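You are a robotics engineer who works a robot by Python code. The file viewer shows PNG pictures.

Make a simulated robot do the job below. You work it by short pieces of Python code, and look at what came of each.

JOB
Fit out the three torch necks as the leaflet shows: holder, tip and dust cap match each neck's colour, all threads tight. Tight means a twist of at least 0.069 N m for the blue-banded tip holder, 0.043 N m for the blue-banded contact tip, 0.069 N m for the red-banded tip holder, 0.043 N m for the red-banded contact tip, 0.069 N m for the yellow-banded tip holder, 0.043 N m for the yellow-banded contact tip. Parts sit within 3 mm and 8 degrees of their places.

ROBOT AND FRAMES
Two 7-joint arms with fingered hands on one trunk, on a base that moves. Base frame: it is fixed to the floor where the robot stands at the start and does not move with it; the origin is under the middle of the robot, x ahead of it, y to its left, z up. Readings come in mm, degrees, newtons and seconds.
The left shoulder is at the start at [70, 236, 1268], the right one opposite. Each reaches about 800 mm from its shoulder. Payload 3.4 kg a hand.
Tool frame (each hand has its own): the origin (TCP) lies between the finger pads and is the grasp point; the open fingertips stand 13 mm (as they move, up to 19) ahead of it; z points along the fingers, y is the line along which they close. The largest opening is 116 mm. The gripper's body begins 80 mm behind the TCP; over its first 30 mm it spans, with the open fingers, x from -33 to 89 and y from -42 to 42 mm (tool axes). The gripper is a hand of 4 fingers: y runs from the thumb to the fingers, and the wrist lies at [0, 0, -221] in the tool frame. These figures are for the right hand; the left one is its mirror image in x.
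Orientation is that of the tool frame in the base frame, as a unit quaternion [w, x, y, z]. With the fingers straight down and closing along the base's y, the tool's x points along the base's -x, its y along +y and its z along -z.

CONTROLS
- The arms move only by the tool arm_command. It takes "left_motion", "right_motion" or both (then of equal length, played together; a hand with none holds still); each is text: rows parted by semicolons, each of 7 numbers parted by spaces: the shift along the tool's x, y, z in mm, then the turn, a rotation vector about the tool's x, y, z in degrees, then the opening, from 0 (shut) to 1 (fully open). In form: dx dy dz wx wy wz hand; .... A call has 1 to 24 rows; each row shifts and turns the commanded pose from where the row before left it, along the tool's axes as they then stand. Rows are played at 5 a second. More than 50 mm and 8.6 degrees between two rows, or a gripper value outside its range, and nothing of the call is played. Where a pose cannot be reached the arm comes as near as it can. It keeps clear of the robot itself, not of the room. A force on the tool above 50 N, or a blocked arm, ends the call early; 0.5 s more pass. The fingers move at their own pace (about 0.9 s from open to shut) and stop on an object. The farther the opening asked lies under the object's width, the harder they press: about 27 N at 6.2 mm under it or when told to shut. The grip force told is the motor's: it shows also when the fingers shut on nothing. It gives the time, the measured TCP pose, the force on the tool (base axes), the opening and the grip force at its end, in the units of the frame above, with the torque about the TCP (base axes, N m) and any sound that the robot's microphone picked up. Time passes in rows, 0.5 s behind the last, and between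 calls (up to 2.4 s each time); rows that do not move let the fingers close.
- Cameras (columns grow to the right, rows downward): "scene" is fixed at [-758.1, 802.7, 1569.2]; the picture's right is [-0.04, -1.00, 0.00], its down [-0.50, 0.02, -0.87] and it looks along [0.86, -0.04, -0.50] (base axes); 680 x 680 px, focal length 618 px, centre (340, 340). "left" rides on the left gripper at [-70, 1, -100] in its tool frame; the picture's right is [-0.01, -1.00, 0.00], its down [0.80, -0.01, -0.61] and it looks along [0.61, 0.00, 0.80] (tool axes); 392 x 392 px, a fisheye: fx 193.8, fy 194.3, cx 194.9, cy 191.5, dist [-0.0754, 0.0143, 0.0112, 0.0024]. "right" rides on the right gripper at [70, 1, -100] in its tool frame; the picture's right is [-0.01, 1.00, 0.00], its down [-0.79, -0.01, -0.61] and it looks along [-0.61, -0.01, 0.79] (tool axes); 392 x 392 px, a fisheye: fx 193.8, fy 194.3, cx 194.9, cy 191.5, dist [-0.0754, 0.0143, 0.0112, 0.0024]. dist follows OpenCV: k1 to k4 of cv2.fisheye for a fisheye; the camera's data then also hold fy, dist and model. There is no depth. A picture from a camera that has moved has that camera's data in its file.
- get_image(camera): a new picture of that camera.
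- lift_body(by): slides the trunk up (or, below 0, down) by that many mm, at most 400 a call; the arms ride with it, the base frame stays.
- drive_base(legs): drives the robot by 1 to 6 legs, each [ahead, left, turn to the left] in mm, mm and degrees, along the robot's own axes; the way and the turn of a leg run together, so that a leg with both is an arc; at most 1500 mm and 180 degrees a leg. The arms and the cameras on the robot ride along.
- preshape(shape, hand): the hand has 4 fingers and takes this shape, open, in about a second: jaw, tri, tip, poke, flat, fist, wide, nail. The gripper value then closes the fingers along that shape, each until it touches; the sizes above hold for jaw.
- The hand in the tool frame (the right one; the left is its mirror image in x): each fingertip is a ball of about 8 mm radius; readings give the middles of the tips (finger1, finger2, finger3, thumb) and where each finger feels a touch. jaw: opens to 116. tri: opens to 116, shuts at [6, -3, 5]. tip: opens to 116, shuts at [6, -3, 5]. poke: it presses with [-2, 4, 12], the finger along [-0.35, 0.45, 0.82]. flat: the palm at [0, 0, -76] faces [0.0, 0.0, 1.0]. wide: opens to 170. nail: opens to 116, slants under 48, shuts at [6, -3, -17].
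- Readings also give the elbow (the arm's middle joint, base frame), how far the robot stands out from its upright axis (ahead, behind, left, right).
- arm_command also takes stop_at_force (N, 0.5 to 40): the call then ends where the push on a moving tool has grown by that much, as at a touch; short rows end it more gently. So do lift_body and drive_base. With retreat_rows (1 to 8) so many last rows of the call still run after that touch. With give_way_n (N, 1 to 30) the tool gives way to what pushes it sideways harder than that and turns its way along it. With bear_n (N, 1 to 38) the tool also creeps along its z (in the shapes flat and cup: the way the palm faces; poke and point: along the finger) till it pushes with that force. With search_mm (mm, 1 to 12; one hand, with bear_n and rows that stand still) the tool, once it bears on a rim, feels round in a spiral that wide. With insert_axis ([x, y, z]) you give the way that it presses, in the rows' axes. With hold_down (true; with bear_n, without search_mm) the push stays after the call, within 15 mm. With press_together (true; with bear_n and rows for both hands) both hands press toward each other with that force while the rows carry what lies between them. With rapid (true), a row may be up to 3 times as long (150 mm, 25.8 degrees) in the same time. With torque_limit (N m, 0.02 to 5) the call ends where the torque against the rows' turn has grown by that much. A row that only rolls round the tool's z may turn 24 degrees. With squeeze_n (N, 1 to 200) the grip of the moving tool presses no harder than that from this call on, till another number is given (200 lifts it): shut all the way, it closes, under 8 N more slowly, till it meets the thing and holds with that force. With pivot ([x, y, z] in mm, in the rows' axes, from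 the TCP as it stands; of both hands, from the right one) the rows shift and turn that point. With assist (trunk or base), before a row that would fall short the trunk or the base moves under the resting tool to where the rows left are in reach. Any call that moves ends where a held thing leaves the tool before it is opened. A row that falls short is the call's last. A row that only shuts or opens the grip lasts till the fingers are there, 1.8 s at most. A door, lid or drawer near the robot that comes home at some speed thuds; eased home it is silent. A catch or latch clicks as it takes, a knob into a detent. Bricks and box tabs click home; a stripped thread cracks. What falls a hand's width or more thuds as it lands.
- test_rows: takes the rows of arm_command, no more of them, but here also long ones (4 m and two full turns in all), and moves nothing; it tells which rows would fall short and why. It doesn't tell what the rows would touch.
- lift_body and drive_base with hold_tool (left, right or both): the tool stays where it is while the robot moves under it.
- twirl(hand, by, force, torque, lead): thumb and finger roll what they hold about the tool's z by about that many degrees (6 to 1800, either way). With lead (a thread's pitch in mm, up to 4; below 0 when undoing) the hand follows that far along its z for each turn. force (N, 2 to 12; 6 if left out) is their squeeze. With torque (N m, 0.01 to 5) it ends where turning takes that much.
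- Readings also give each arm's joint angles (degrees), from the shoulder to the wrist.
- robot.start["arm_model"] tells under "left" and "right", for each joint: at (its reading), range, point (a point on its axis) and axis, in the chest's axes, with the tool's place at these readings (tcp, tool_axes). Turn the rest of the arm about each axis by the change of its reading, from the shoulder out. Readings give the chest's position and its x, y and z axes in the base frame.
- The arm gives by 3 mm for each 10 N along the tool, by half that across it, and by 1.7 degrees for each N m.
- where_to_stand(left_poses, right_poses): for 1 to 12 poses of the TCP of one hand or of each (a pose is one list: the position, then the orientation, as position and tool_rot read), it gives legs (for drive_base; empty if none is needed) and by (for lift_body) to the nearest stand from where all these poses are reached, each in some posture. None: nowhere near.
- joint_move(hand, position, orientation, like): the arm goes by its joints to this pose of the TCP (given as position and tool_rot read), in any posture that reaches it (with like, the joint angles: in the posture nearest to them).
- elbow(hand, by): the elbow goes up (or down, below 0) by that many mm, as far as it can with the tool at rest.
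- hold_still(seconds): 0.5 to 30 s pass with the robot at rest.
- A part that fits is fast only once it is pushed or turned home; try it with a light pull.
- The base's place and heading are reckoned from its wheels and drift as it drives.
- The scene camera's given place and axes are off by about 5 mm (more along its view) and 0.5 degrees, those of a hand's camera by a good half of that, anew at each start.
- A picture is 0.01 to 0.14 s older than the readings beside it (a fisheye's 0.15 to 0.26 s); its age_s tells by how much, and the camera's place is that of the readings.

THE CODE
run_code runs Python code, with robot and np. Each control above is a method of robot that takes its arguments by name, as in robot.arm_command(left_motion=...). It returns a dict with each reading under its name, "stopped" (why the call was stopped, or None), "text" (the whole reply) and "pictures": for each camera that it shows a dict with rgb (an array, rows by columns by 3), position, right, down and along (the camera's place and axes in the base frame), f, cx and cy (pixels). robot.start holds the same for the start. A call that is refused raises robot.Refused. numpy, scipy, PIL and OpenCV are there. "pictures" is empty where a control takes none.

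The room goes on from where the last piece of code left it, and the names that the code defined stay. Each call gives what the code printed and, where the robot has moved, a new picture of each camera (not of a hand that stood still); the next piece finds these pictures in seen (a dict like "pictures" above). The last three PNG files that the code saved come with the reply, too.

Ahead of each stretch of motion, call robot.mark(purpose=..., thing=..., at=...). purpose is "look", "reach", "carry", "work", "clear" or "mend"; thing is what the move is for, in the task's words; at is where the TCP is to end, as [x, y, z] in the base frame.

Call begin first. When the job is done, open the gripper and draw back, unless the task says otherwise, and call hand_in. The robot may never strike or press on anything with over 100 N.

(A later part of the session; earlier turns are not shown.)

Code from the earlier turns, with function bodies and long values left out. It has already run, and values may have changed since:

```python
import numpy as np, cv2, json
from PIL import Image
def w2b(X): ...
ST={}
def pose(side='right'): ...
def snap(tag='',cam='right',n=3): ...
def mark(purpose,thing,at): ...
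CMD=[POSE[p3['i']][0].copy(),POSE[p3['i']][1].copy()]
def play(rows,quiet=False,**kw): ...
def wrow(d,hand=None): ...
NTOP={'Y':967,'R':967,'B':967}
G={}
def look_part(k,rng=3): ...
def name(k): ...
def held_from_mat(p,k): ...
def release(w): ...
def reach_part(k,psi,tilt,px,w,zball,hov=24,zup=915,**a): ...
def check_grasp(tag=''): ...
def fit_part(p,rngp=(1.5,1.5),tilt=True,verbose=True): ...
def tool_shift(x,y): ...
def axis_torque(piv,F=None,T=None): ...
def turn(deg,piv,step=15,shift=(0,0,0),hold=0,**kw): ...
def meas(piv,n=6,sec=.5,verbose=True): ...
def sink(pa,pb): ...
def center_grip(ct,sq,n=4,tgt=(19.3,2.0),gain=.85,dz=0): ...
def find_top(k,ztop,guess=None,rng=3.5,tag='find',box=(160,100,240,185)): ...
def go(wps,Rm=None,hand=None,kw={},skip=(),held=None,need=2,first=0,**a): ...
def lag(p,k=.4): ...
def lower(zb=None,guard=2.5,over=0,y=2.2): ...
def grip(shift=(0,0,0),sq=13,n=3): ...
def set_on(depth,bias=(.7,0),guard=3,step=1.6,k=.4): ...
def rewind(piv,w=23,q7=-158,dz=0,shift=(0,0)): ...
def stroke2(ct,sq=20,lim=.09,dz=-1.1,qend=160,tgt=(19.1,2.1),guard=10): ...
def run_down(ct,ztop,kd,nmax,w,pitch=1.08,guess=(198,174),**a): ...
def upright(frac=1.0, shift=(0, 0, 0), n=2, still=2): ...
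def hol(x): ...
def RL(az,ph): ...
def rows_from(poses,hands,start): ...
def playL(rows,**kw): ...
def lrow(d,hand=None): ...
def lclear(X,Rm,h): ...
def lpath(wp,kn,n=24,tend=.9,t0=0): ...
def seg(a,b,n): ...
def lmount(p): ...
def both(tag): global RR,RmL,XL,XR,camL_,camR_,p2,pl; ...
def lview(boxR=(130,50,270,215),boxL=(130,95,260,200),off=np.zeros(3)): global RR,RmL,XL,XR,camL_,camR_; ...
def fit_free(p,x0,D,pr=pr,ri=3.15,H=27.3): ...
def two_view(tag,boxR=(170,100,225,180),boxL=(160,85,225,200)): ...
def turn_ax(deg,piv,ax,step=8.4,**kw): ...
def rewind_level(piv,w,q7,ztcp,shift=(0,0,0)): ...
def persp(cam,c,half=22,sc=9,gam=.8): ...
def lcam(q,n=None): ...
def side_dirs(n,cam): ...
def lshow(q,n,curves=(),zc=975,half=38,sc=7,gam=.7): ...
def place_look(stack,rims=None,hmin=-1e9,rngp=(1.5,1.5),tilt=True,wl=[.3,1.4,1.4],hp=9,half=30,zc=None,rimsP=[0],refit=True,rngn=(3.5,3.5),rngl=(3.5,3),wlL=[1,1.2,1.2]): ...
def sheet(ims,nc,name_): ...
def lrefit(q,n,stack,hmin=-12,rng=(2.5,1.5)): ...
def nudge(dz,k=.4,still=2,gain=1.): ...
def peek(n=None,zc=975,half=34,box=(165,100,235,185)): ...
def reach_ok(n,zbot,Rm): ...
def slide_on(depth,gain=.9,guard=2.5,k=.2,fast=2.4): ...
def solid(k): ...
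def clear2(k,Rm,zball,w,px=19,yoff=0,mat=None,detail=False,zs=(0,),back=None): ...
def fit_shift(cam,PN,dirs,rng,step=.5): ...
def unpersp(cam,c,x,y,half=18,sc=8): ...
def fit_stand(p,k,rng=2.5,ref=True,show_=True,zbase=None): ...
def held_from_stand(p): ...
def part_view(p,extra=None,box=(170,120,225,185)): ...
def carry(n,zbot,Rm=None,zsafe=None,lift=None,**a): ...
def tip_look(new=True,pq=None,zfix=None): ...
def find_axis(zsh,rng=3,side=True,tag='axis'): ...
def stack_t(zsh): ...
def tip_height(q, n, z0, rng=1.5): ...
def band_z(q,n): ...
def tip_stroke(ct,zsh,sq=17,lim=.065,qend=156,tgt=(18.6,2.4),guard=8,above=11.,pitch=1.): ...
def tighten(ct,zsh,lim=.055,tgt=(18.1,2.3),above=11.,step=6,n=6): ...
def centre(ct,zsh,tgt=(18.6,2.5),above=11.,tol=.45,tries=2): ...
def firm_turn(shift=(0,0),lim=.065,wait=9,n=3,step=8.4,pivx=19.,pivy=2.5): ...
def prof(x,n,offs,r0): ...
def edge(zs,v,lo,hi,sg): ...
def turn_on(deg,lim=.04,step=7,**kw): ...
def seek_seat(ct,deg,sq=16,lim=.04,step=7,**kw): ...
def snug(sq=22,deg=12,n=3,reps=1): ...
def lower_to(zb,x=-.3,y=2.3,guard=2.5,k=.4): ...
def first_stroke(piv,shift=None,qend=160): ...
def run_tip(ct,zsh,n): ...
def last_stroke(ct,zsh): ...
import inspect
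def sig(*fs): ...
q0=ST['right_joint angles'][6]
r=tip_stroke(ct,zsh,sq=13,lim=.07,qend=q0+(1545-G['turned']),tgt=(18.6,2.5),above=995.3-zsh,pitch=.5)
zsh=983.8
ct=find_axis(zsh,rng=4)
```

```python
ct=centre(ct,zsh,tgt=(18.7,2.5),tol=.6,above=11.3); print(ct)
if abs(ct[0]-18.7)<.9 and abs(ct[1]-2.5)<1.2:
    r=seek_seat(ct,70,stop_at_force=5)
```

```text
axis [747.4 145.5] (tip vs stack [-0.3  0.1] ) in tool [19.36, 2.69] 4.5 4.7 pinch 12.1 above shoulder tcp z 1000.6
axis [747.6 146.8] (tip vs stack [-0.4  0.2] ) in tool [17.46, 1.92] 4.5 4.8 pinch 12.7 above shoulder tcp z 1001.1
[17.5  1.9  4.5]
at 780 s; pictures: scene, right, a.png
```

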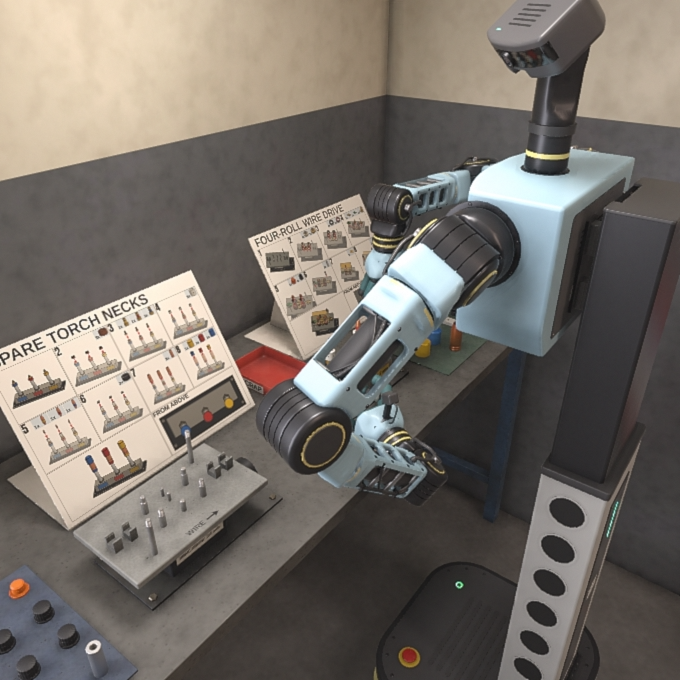

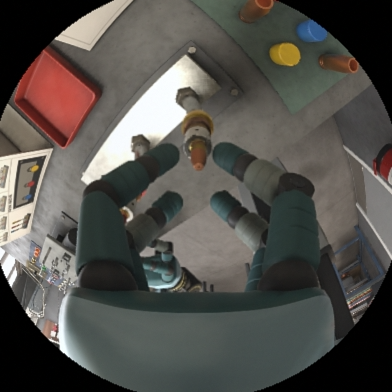

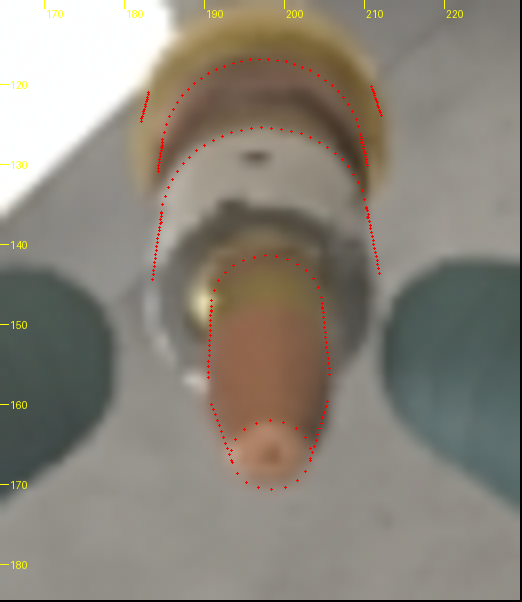

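```python
s=np.array([ct[0]-18.7,ct[1]-2.4])*.7
play([wrow(tool_shift(*s)+[0,0,-1.2]),wrow([0,0,0]),wrow([0,0,0])],quiet=True);ct=find_axis(zsh,rng=3,side=False)
if abs(ct[0]-18.7)<.8 and abs(ct[1]-2.5)<1.2:
    r=seek_seat(ct,70,stop_at_force=5)
```

```text
axis [747.3 146.4] (tip vs stack [-0.2  0. ] ) in tool [18.47, 2.16] 4.4 4.8 pinch 10.5 above shoulder tcp z 998.9
gf 16.3 touch [[19.6, 6.5, 4.1], None, None, [17.3, -2.8, 3.4]] mean F [-0.1  0.1 -0.2]
  (cmd was [758.  162.4 997.5] )
t 784.1 tcp [743.3 163.6 998.1] psi 290.0 lean 0.5 off cmd [0. 0. 0.] [0.0, 0.0, 0.0] F [-1.3  1.1 -0.1] T [-0.027, 0.017, 0.03] w 4.7 gf 16.7 stop stopped in row 6 (right hand): the torque grew by the amount asked; the commanded pose is now the measured one
  tips [[19.0, 11.6, 3.5], [-18.7, 4.9, 4.1], [-19.0, -5.1, 4.1], [17.2, -8.6, 2.9]] q [71.4, 28.1, -81.8, 118.5, -104.5, 96.5, 67.9] elbow [ 705. -141. 1192.]
  > right_touch: [[19.2, 5.7, 2.5], -, -, [18.8, -2.3, 2.7]]
  > stopped in row 6 (right hand): the torque grew by the amount asked; the commanded pose is now the measured one
turned 25.1, in all 1547 axis torque 0.049 F tool [-1.5  0.8  0.1]
at 784 s; pictures: scene, right, a.png
```

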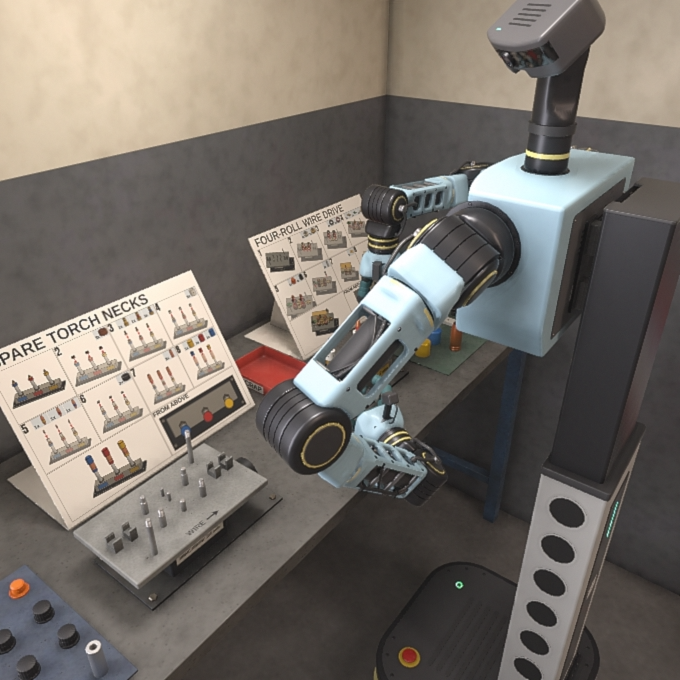

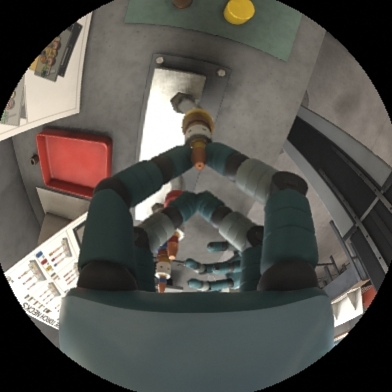

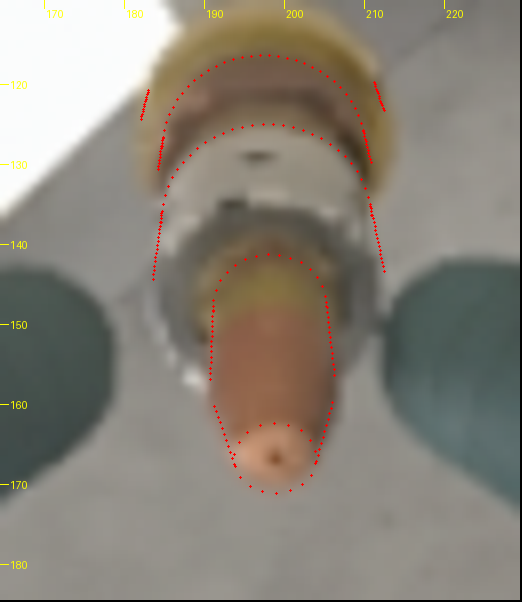

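```python
snug(20,12,3,1); meas(G['piv'],n=3)
```

```text
turned 10.6 gf 12.1 Tz 0.030 axis torque 0.037 F tool [-1.4  0.2 -0.4] [[19.2, 5.3, 3.0], None, None, [17.5, -3.3, 4.7]] None []
axis torque [0.053, 0.051, 0.033] mean 0.046 Ftool [-1.52, -0.22, -0.71] gf 20.8
at 787 s; pictures: scene, right
```

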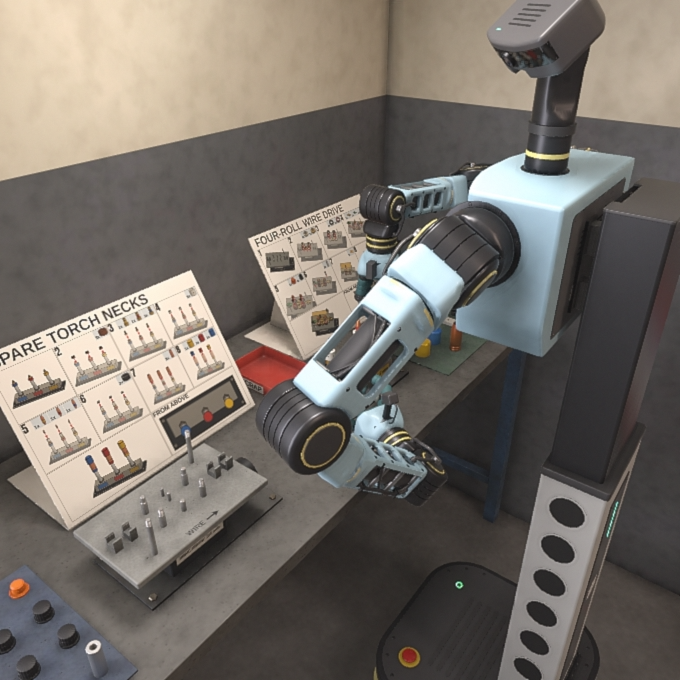

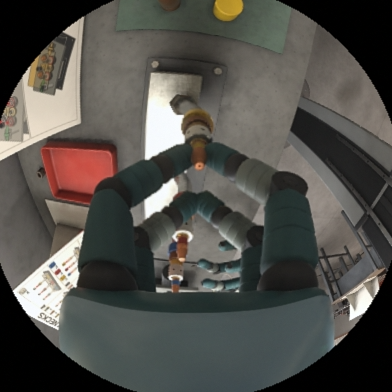

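```python
snug(20,15,3,1); meas(G['piv'],n=3)
```

```text
turned 13.8 gf 19.4 Tz -0.030 axis torque 0.004 F tool [-3.6  1.4  0.2] [[20.2, 5.9, 3.8], None, None, [18.8, -3.4, 3.1]] None []
axis torque [0.024, 0.048, 0.063] mean 0.045 Ftool [-3.92, 0.87, -0.08] gf 20.2
at 790 s; pictures: scene, right
```

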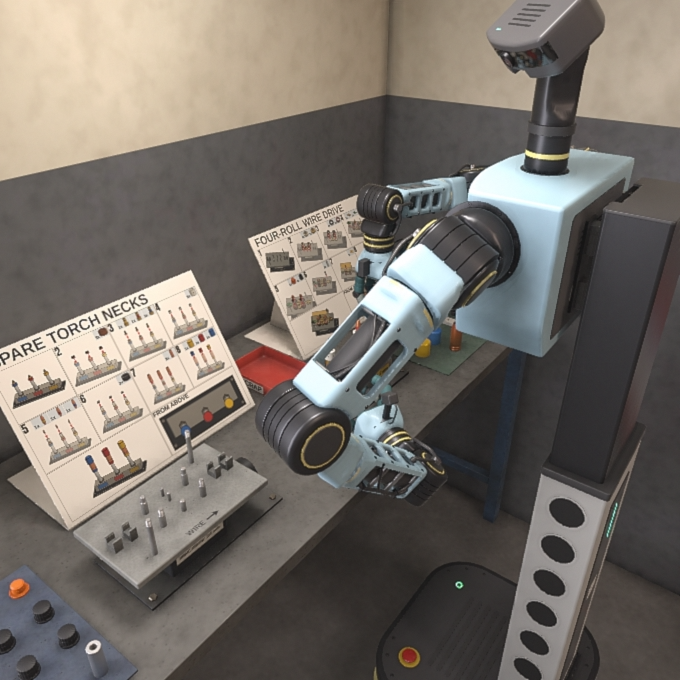

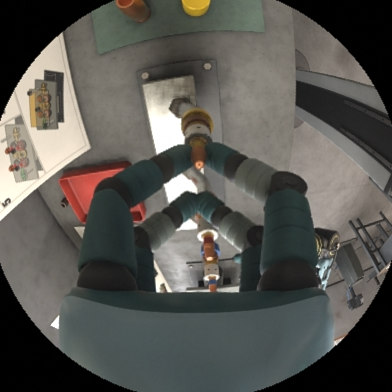

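```python
meas(G['piv'],n=8); print(ST['right_touch'],ST['right_fingertips'],ST['right_joint angles'],G['turned'],G['piv']); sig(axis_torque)
ct=find_axis(zsh,rng=3,side=True)
```

```text
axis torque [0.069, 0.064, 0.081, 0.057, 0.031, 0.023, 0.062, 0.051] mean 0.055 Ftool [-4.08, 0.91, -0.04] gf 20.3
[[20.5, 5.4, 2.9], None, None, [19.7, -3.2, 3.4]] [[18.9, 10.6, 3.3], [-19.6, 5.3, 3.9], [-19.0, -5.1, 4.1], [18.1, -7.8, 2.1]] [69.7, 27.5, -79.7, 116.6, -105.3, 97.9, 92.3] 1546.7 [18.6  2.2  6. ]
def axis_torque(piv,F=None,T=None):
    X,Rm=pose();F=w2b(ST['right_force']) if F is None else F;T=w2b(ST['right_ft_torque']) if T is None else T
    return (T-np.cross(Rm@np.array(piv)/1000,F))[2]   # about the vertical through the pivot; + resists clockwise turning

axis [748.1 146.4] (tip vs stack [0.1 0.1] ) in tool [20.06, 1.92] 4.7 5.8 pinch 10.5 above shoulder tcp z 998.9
at 794 s; pictures: scene, a.png
```

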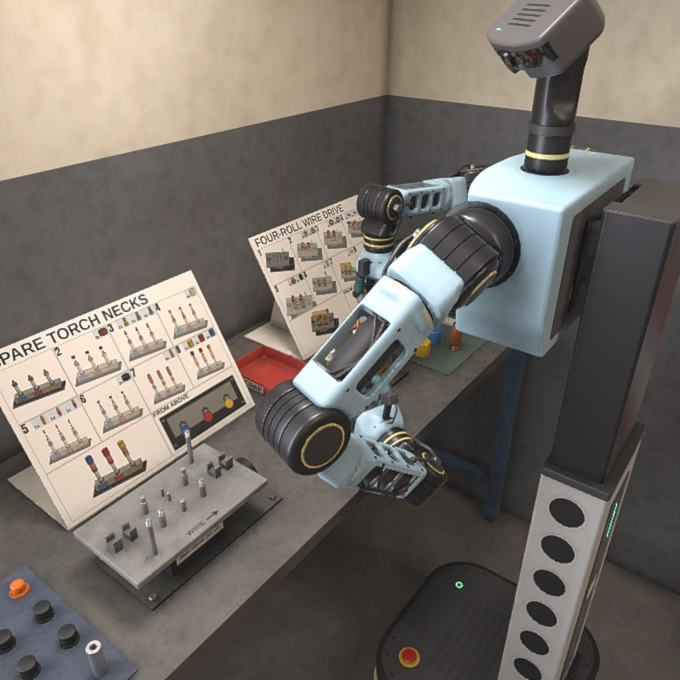

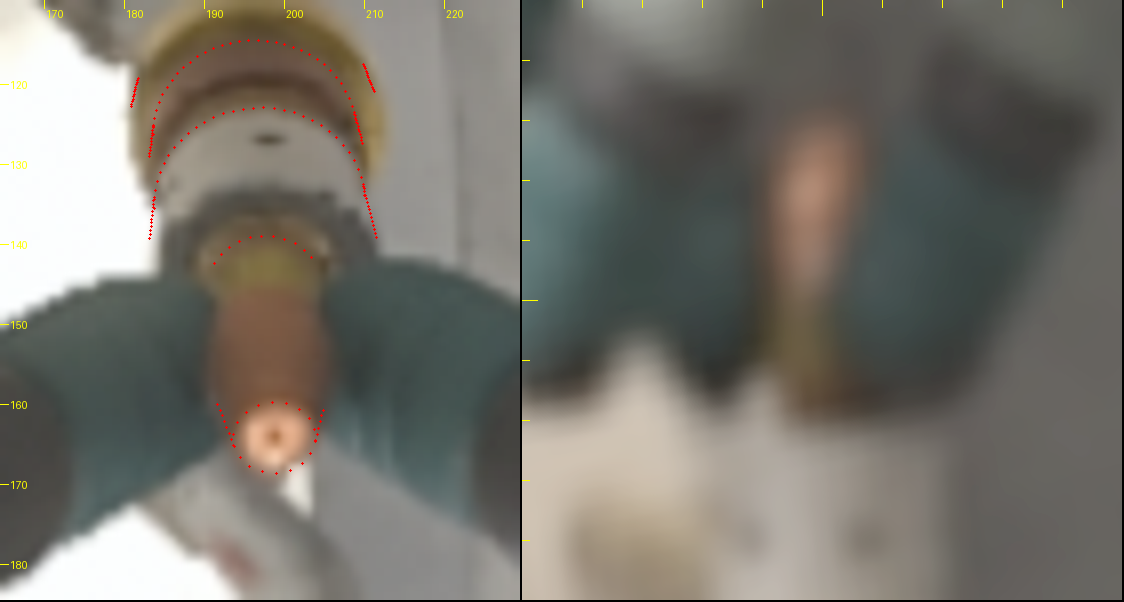

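```python
G['turned']=1571.;piv=np.array([19.4,2.0,6.]);G['piv']=piv;q0=ST['right_joint angles'][6]
r=play([np.r_[.3,0,0,0,0,5,0]]*4,pivot=[float(x) for x in piv],squeeze_n=19,stop_at_force=5);G['turned']+=ST['right_joint angles'][6]-q0
meas(G['piv'],n=4);print(G['turned'])
```

```text
(cmd was [757.9 159.8 998. ] )
t 796.0 tcp [757.7 164.2 998.9] psi 248.0 lean 0.4 off cmd [0. 0. 0.] [0.12, -0.11, 4.96] F [1.3 2.9 0.4] T [-0.01, -0.035, 0.01] w 3.8 gf 18.9 stop stopped in row 4 (right hand): the force on the tool changed by as much as was asked; the commanded pose now lies on the row's line, as far along as the tool got
  tips [[18.9, 10.6, 3.3], [-19.6, 5.3, 3.9], [-19.0, -5.1, 4.1], [19.2, -8.4, 2.8]] q [68.6, 27.7, -78.4, 116.2, -106.3, 98.6, 107.1] elbow [ 699. -136. 1180.]
  > right_touch: [[18.8, 6.5, 3.2], -, -, [18.9, -3.1, 4.5]]
  > stopped in row 4 (right hand): the force on the tool changed by as much as was asked; the commanded pose now lies on the row's line, as far along as the tool got
axis torque [0.014, -0.01, 0.023, 0.013] mean 0.010 Ftool [-3.92, 0.1, -0.29] gf 18.8
1585.8
at 798 s; pictures: scene, right
```

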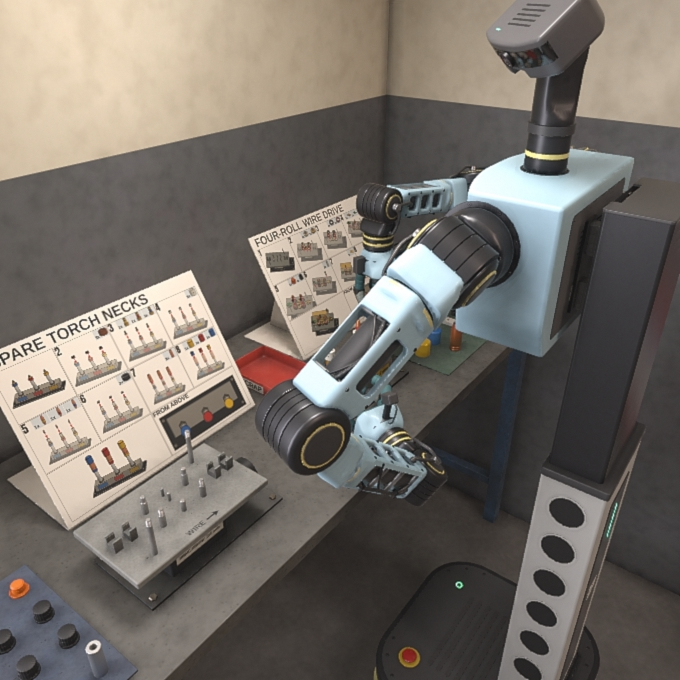

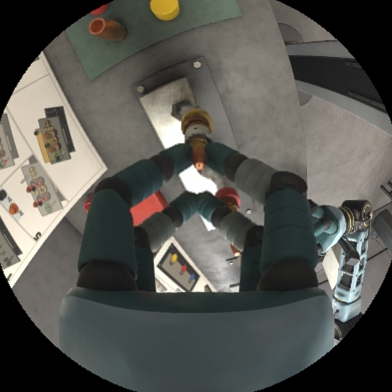

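```python
rewind(G['piv'],w=19,q7=20); CMD[0]=pose()[0]; ct=find_axis(zsh,rng=4)
```

```text
rewound: tcp [729.1 154.1 997.8] off cmd [-2.4 -5.2 -1.2] q7 24.9 F [ 0.2  1.2 -0.8] None
axis [747.6 146.6] (tip vs stack [-0.1 -0.1] ) in tool [20.56, 0.74] 4.4 4.8 pinch 9.7 above shoulder tcp z 998.1
at 802 s; pictures: scene, right, a.png
```

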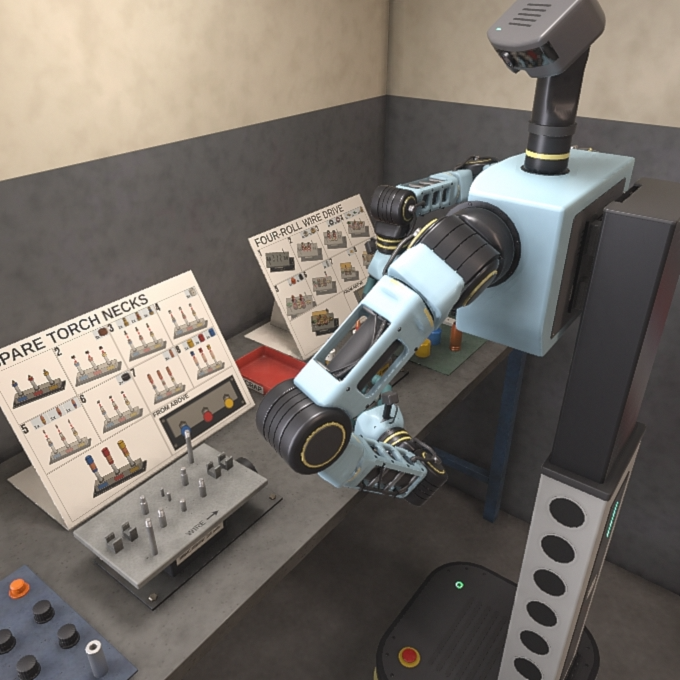

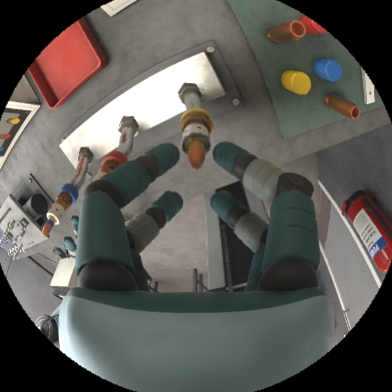

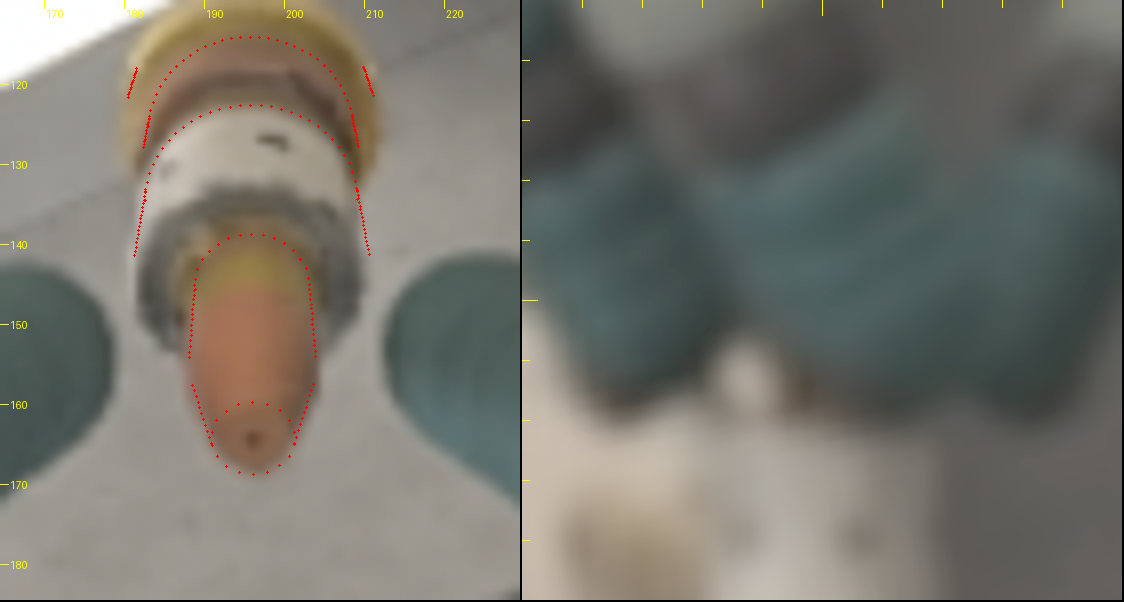

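```python
s=np.array([ct[0]-18.5,ct[1]-2.2])*.9
play([wrow(tool_shift(*s)+[0,0,.8]),wrow([0,0,0]),wrow([0,0,0])],quiet=True);ct=find_axis(zsh,rng=3,side=False)
if abs(ct[0]-18.5)<.8 and abs(ct[1]-2.3)<1.2:
    r=seek_seat(ct,100,sq=17,lim=.06,stop_at_force=5); meas(G['piv'],n=4)
```

```text
axis [746.9 146.7] (tip vs stack [-0.4 -0. ] ) in tool [18.32, 1.45] 4.4 4.9 pinch 11.3 above shoulder tcp z 999.7
gf 16.4 touch [[18.1, 5.8, 3.4], None, None, [18.4, -3.7, 4.5]] mean F [-0.1  0.3 -0.1]
  (cmd was [759.7 156.8 998.3] )
t 806.6 tcp [741.5 162.  997. ] psi 292.4 lean 0.4 off cmd [0. 0. 0.] [0.0, 0.0, 0.0] F [ 0.6 -3.5  1.5] T [-0.03, -0.011, 0.04] w 4.4 gf 17.3 stop stopped in row 9 (right hand): the torque grew by the amount asked; the commanded pose is now the measured one
  tips [[19.3, 11.7, 4.5], [-19.2, 4.7, 3.3], [-18.0, -5.2, 3.0], [17.4, -8.5, 2.7]] q [71.2, 28.4, -81.6, 118.7, -104.5, 96.9, 65.4] elbow [ 703. -140. 1191.]
  > right_touch: [[17.2, 6.1, 6.0], -, -, [16.3, -2.8, 3.6]]
  > stopped in row 9 (right hand): the torque grew by the amount asked; the commanded pose is now the measured one
turned 40.8, in all 1627 axis torque 0.050 F tool [ 3.5  0.8 -1.5]
axis torque [0.041, -0.019, 0.026, 0.063] mean 0.028 Ftool [3.26, 0.81, -0.58] gf 17.3
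at 809 s; pictures: scene, right, a.png
```

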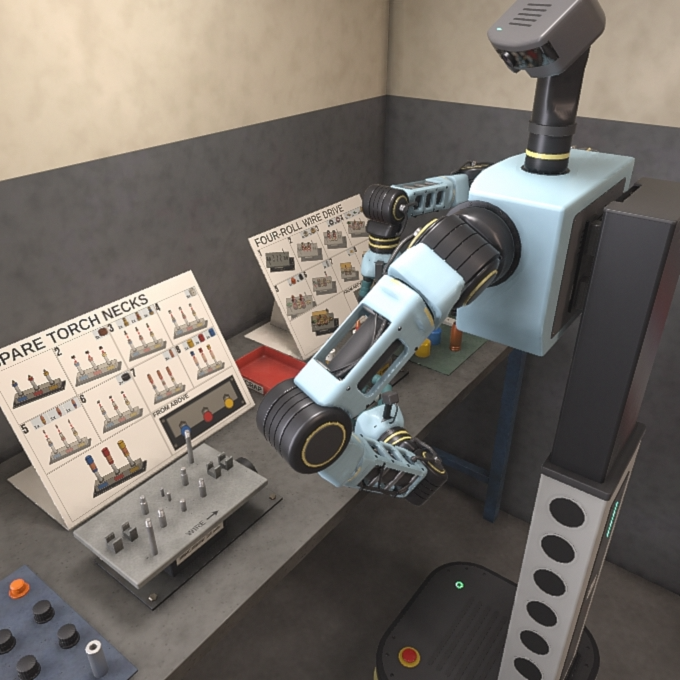

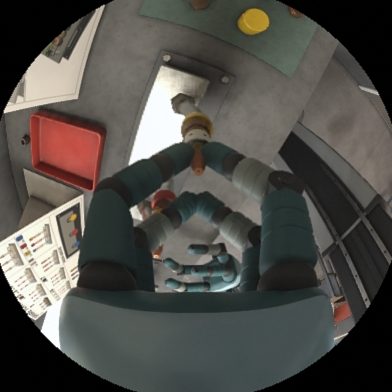

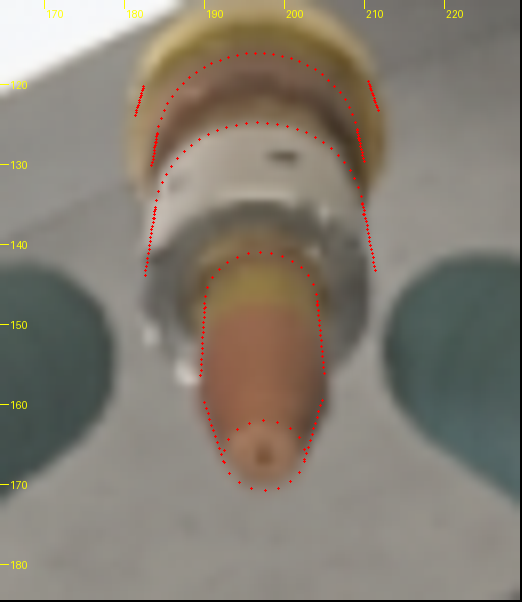

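```python
play([wrow([0,0,0],17/116),wrow(tool_shift(-1.0,-.4)+[0,0,1.0],17/116),wrow([0,0,0]),wrow([0,0,0])],quiet=True);ct=find_axis(zsh,rng=3,side=False)
```

```text
axis [747.6 145.7] (tip vs stack [ 0.1 -0.5] ) in tool [19.4, 2.71] 4.2 4.6 pinch 10.7 above shoulder tcp z 999.1
at 811 s; pictures: scene, a.png
```

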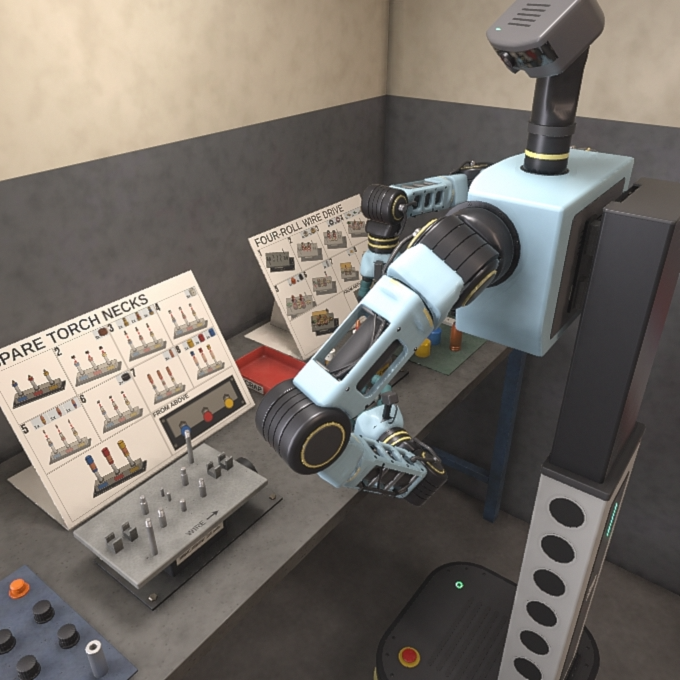

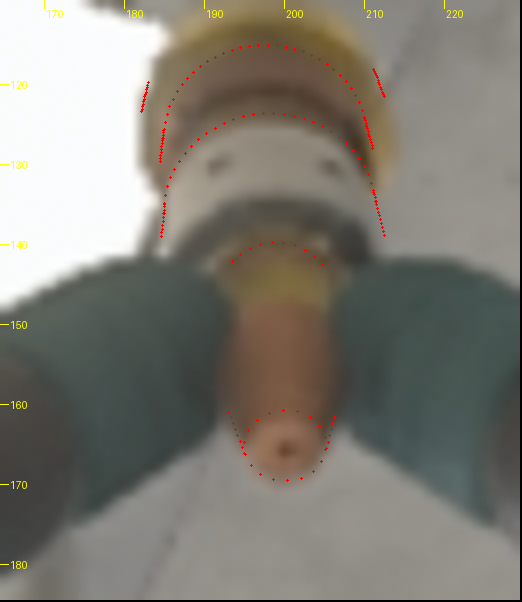

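```python
meas(G['piv'],n=1);print(ST['right_touch'],ST['right_joint angles'][6],ST['right_grip_width'])
F=pose()[1].T@w2b(ST['right_mean force'])
if abs(F[0])<2.5 and ST['right_touch'][0] and ST['right_touch'][3]:
    piv=np.array([18.9,2.2,6.]);G['piv']=piv;q0=ST['right_joint angles'][6]
    r=play([np.r_[0.05,0,0,0,0,4,0]]*5,pivot=[float(x) for x in piv],squeeze_n=26)
    print(axis_torque(piv),ST['right_joint angles'][6]-q0)
    out=[]
    for i in range(4):
        out.append(meas(piv,n=1))
        if abs((pose()[1].T@w2b(ST['right_mean force']))[0])>7: break
```

```text
axis torque [-0.004] mean -0.004 Ftool [-0.07, -2.39, 0.1] gf 17.0
[[19.0, 6.7, 4.2], None, None, [19.0, -2.1, 3.7]] 65.2 2.6
t 813.1 tcp [748.9 163.2 999.9] psi 273.3 lean 0.5 off cmd [ 0.7 -0.2  2. ] [0.21, 0.24, 0.92] F [-0.   1.8  1. ] T [0.004, -0.036, 0.11] w 2.7 gf 26.4 stop None
  tips [[18.1, 11.7, 3.6], [-19.2, 4.7, 3.3], [-18.0, -5.2, 3.0], [17.8, -6.7, 3.9]] q [70.0, 27.8, -80.0, 117.2, -104.9, 97.8, 83.2] elbow [ 702. -137. 1185.]
  > right_touch: [[17.7, 7.1, 3.9], -, -, [17.9, -1.6, 3.6]]
0.1129016657244395 18.0
axis torque [0.064] mean 0.064 Ftool [-1.71, -1.56, -0.1] gf 25.5
axis torque [0.084] mean 0.084 Ftool [-1.01, -1.53, 0.21] gf 26.0
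axis torque [0.083] mean 0.083 Ftool [-1.52, -1.62, 0.29] gf 25.7
axis torque [0.118] mean 0.118 Ftool [-1.81, -1.4, -0.32] gf 25.9
at 815 s; pictures: scene, right
```

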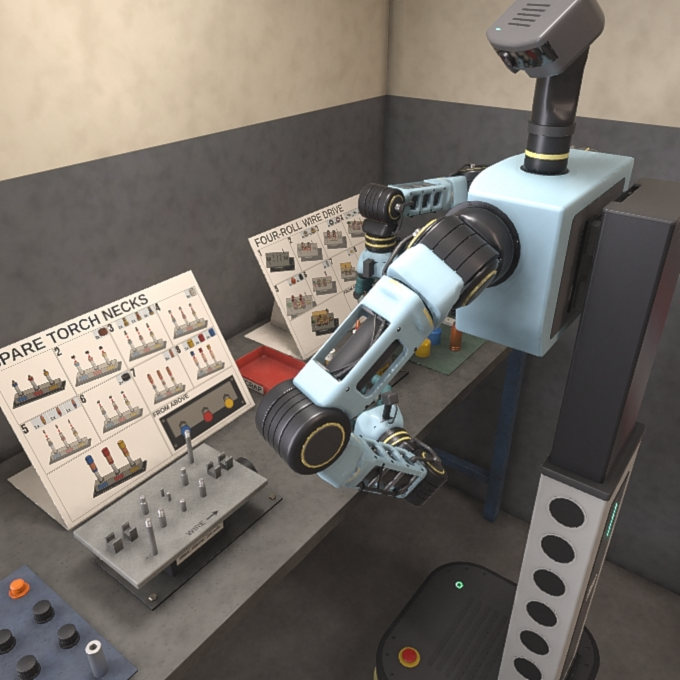

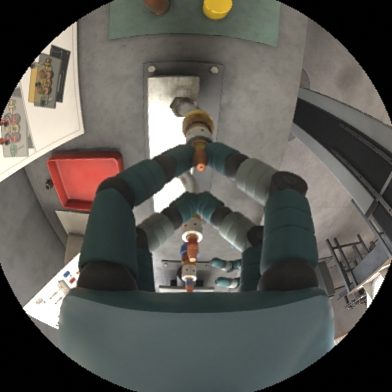

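```python
release(19);NTOP['Y']=1008.5
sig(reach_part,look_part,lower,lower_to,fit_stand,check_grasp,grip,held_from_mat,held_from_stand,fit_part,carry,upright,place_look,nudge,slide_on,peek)
```

```text
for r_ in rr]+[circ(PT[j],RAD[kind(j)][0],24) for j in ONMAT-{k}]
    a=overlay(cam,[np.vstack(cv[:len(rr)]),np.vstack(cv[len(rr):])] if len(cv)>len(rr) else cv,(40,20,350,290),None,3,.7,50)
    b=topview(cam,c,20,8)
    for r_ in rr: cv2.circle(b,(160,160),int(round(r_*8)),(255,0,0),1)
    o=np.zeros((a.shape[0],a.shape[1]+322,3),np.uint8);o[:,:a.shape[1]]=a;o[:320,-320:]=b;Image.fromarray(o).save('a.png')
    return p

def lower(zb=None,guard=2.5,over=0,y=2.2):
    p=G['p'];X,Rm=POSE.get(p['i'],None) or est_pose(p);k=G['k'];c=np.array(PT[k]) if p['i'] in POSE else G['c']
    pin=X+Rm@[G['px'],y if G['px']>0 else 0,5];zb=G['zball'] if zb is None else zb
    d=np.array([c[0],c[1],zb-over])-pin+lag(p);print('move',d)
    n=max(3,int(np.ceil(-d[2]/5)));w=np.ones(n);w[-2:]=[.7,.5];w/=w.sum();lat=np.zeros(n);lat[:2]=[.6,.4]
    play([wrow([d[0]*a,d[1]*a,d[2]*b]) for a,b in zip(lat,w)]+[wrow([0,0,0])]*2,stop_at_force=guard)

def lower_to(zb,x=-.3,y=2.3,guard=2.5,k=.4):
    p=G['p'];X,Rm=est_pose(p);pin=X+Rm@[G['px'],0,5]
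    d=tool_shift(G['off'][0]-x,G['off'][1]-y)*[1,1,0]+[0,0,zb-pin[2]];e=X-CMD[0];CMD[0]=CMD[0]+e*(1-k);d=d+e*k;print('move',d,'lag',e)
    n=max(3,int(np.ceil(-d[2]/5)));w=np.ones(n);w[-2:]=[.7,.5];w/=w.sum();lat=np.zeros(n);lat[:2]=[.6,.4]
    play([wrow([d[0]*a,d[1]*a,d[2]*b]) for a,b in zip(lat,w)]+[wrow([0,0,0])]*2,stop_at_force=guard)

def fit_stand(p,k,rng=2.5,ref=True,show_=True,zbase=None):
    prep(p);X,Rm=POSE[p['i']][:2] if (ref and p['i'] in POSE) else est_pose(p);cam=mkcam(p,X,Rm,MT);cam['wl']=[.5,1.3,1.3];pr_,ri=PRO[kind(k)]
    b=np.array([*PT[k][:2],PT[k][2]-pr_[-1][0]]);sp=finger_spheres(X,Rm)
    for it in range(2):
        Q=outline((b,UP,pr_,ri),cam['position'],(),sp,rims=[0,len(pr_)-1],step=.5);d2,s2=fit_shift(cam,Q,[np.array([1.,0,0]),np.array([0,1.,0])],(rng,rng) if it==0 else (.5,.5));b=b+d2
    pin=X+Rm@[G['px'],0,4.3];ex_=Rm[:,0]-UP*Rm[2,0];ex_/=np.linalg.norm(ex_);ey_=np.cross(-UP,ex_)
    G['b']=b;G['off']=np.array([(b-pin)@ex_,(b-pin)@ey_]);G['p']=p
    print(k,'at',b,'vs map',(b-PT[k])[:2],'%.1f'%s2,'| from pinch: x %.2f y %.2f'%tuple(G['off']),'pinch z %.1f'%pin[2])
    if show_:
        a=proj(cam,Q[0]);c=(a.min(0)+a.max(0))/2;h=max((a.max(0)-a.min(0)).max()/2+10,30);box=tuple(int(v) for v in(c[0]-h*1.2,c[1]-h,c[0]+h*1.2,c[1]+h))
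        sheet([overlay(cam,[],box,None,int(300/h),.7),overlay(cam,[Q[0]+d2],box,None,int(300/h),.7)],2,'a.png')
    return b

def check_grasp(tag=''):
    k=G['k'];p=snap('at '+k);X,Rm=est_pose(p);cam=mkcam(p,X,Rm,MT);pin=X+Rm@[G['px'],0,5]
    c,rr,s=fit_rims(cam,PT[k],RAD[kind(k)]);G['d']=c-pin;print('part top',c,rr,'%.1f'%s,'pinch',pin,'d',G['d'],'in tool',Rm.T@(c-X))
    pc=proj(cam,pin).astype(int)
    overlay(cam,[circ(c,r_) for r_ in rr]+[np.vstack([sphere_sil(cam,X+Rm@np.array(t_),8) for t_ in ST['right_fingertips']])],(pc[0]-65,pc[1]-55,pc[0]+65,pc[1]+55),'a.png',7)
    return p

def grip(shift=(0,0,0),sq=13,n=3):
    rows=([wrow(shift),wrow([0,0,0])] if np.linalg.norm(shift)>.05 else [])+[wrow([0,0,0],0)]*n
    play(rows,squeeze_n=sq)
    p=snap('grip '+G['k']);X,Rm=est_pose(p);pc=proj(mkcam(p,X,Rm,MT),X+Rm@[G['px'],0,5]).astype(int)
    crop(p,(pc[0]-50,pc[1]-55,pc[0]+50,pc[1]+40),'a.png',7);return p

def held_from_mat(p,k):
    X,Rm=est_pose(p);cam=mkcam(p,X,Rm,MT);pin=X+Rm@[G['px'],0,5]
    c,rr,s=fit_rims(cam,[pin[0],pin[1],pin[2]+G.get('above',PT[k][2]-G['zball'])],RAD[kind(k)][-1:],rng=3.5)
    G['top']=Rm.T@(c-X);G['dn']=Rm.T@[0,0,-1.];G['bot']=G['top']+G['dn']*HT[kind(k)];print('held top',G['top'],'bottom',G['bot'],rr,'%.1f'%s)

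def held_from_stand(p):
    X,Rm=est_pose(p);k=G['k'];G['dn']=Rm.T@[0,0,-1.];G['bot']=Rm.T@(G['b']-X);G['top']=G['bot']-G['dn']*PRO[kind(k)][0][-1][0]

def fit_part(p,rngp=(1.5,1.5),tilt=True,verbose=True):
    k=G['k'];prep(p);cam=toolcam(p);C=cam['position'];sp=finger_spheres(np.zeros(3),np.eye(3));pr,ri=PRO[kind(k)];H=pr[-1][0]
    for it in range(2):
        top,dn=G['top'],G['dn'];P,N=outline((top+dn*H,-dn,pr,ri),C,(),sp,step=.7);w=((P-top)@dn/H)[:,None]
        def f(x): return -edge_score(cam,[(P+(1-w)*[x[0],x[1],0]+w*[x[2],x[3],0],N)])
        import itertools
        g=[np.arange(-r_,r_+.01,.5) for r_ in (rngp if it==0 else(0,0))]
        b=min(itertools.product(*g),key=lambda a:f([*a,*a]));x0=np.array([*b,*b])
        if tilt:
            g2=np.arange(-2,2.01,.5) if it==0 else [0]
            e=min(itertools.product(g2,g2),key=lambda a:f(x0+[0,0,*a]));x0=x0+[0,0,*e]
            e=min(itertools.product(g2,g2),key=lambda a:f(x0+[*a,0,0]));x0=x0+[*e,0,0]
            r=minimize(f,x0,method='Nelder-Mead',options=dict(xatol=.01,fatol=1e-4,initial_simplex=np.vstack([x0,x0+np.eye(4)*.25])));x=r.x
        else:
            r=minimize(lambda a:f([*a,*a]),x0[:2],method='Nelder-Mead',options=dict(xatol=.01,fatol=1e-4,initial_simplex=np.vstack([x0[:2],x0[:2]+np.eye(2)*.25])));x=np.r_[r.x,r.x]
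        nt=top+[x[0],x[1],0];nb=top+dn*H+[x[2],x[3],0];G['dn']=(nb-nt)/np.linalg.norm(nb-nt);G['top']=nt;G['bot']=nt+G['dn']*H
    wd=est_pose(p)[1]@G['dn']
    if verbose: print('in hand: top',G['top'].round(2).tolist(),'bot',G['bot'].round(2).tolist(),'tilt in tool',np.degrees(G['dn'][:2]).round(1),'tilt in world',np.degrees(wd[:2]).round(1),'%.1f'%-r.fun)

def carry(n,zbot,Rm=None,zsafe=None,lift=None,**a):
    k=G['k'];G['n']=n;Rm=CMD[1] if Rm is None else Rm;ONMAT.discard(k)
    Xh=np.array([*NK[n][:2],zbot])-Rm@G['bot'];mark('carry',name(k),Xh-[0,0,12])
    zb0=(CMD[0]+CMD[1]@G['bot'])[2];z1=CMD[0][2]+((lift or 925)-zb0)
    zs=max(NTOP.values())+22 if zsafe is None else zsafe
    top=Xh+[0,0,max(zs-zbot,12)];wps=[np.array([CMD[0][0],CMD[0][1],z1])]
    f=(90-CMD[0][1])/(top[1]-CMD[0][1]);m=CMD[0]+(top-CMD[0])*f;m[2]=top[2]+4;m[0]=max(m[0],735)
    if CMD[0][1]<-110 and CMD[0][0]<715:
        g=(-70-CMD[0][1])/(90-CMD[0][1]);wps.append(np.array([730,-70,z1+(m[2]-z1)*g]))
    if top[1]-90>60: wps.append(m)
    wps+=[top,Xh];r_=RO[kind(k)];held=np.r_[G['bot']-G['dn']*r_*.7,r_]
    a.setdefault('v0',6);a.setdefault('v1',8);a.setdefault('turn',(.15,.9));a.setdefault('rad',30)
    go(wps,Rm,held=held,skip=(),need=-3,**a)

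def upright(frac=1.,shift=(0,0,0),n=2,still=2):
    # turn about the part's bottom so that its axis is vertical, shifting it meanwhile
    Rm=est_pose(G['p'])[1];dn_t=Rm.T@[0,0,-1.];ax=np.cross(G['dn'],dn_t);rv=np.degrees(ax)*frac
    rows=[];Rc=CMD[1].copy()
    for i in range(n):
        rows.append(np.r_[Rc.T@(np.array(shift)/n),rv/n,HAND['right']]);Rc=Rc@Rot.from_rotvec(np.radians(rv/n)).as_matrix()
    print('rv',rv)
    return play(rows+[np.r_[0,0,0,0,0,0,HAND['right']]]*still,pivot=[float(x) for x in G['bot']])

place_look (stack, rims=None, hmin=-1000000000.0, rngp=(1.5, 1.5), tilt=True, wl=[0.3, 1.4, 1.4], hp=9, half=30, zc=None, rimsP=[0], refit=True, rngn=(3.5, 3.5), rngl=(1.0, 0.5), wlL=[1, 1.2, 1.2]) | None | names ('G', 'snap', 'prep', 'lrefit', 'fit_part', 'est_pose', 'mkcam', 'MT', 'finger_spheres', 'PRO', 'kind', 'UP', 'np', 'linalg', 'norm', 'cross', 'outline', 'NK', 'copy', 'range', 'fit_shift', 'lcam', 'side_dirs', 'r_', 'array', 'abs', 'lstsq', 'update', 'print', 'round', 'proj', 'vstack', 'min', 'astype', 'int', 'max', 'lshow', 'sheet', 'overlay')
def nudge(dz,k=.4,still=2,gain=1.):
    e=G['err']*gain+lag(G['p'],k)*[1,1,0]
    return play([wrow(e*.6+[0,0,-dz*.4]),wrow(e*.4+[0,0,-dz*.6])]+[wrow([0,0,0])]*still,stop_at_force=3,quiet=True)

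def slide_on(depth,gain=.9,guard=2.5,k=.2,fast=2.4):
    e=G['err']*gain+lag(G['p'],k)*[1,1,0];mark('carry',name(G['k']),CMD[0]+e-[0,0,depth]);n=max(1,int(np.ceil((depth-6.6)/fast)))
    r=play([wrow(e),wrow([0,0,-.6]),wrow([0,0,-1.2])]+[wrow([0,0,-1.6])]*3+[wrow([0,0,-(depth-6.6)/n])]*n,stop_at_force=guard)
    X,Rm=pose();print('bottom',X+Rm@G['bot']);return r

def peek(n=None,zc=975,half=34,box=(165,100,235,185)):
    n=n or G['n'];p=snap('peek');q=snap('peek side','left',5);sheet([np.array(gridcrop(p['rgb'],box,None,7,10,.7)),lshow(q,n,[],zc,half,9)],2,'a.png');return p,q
at 816 s; pictures: scene, right
```

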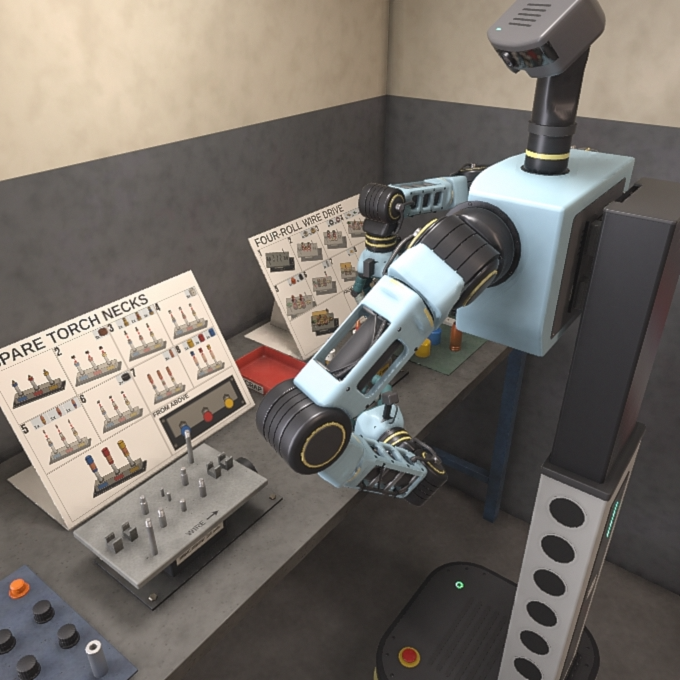

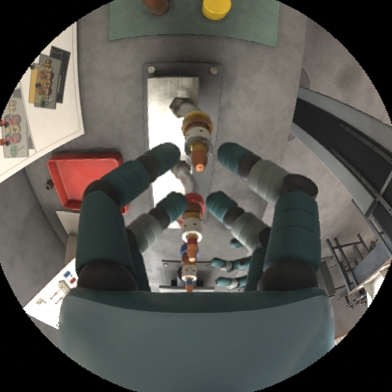

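```python
import os
ps=snap('leaflet','scene',12)
im=ps['rgb']
def up(im,box,s):
    return np.array(Image.fromarray(im[box[1]:box[3],box[0]:box[2]]).resize(((box[2]-box[0])*s,(box[3]-box[1])*s),Image.LANCZOS))
Image.fromarray(up(im,(10,330,250,520),6)).save('a.png')
print([f for f in os.listdir('pics')][:10],len(os.listdir('pics')))
```

```text
['213_right.png', '1644_right.json', '147_right.json', '1335_left.png', '222_right.json', '986_left.png', '136_right.png', '753_left.json', '459_right.png', '001_scene.png'] 3252
at 816 s; pictures: a.png
```

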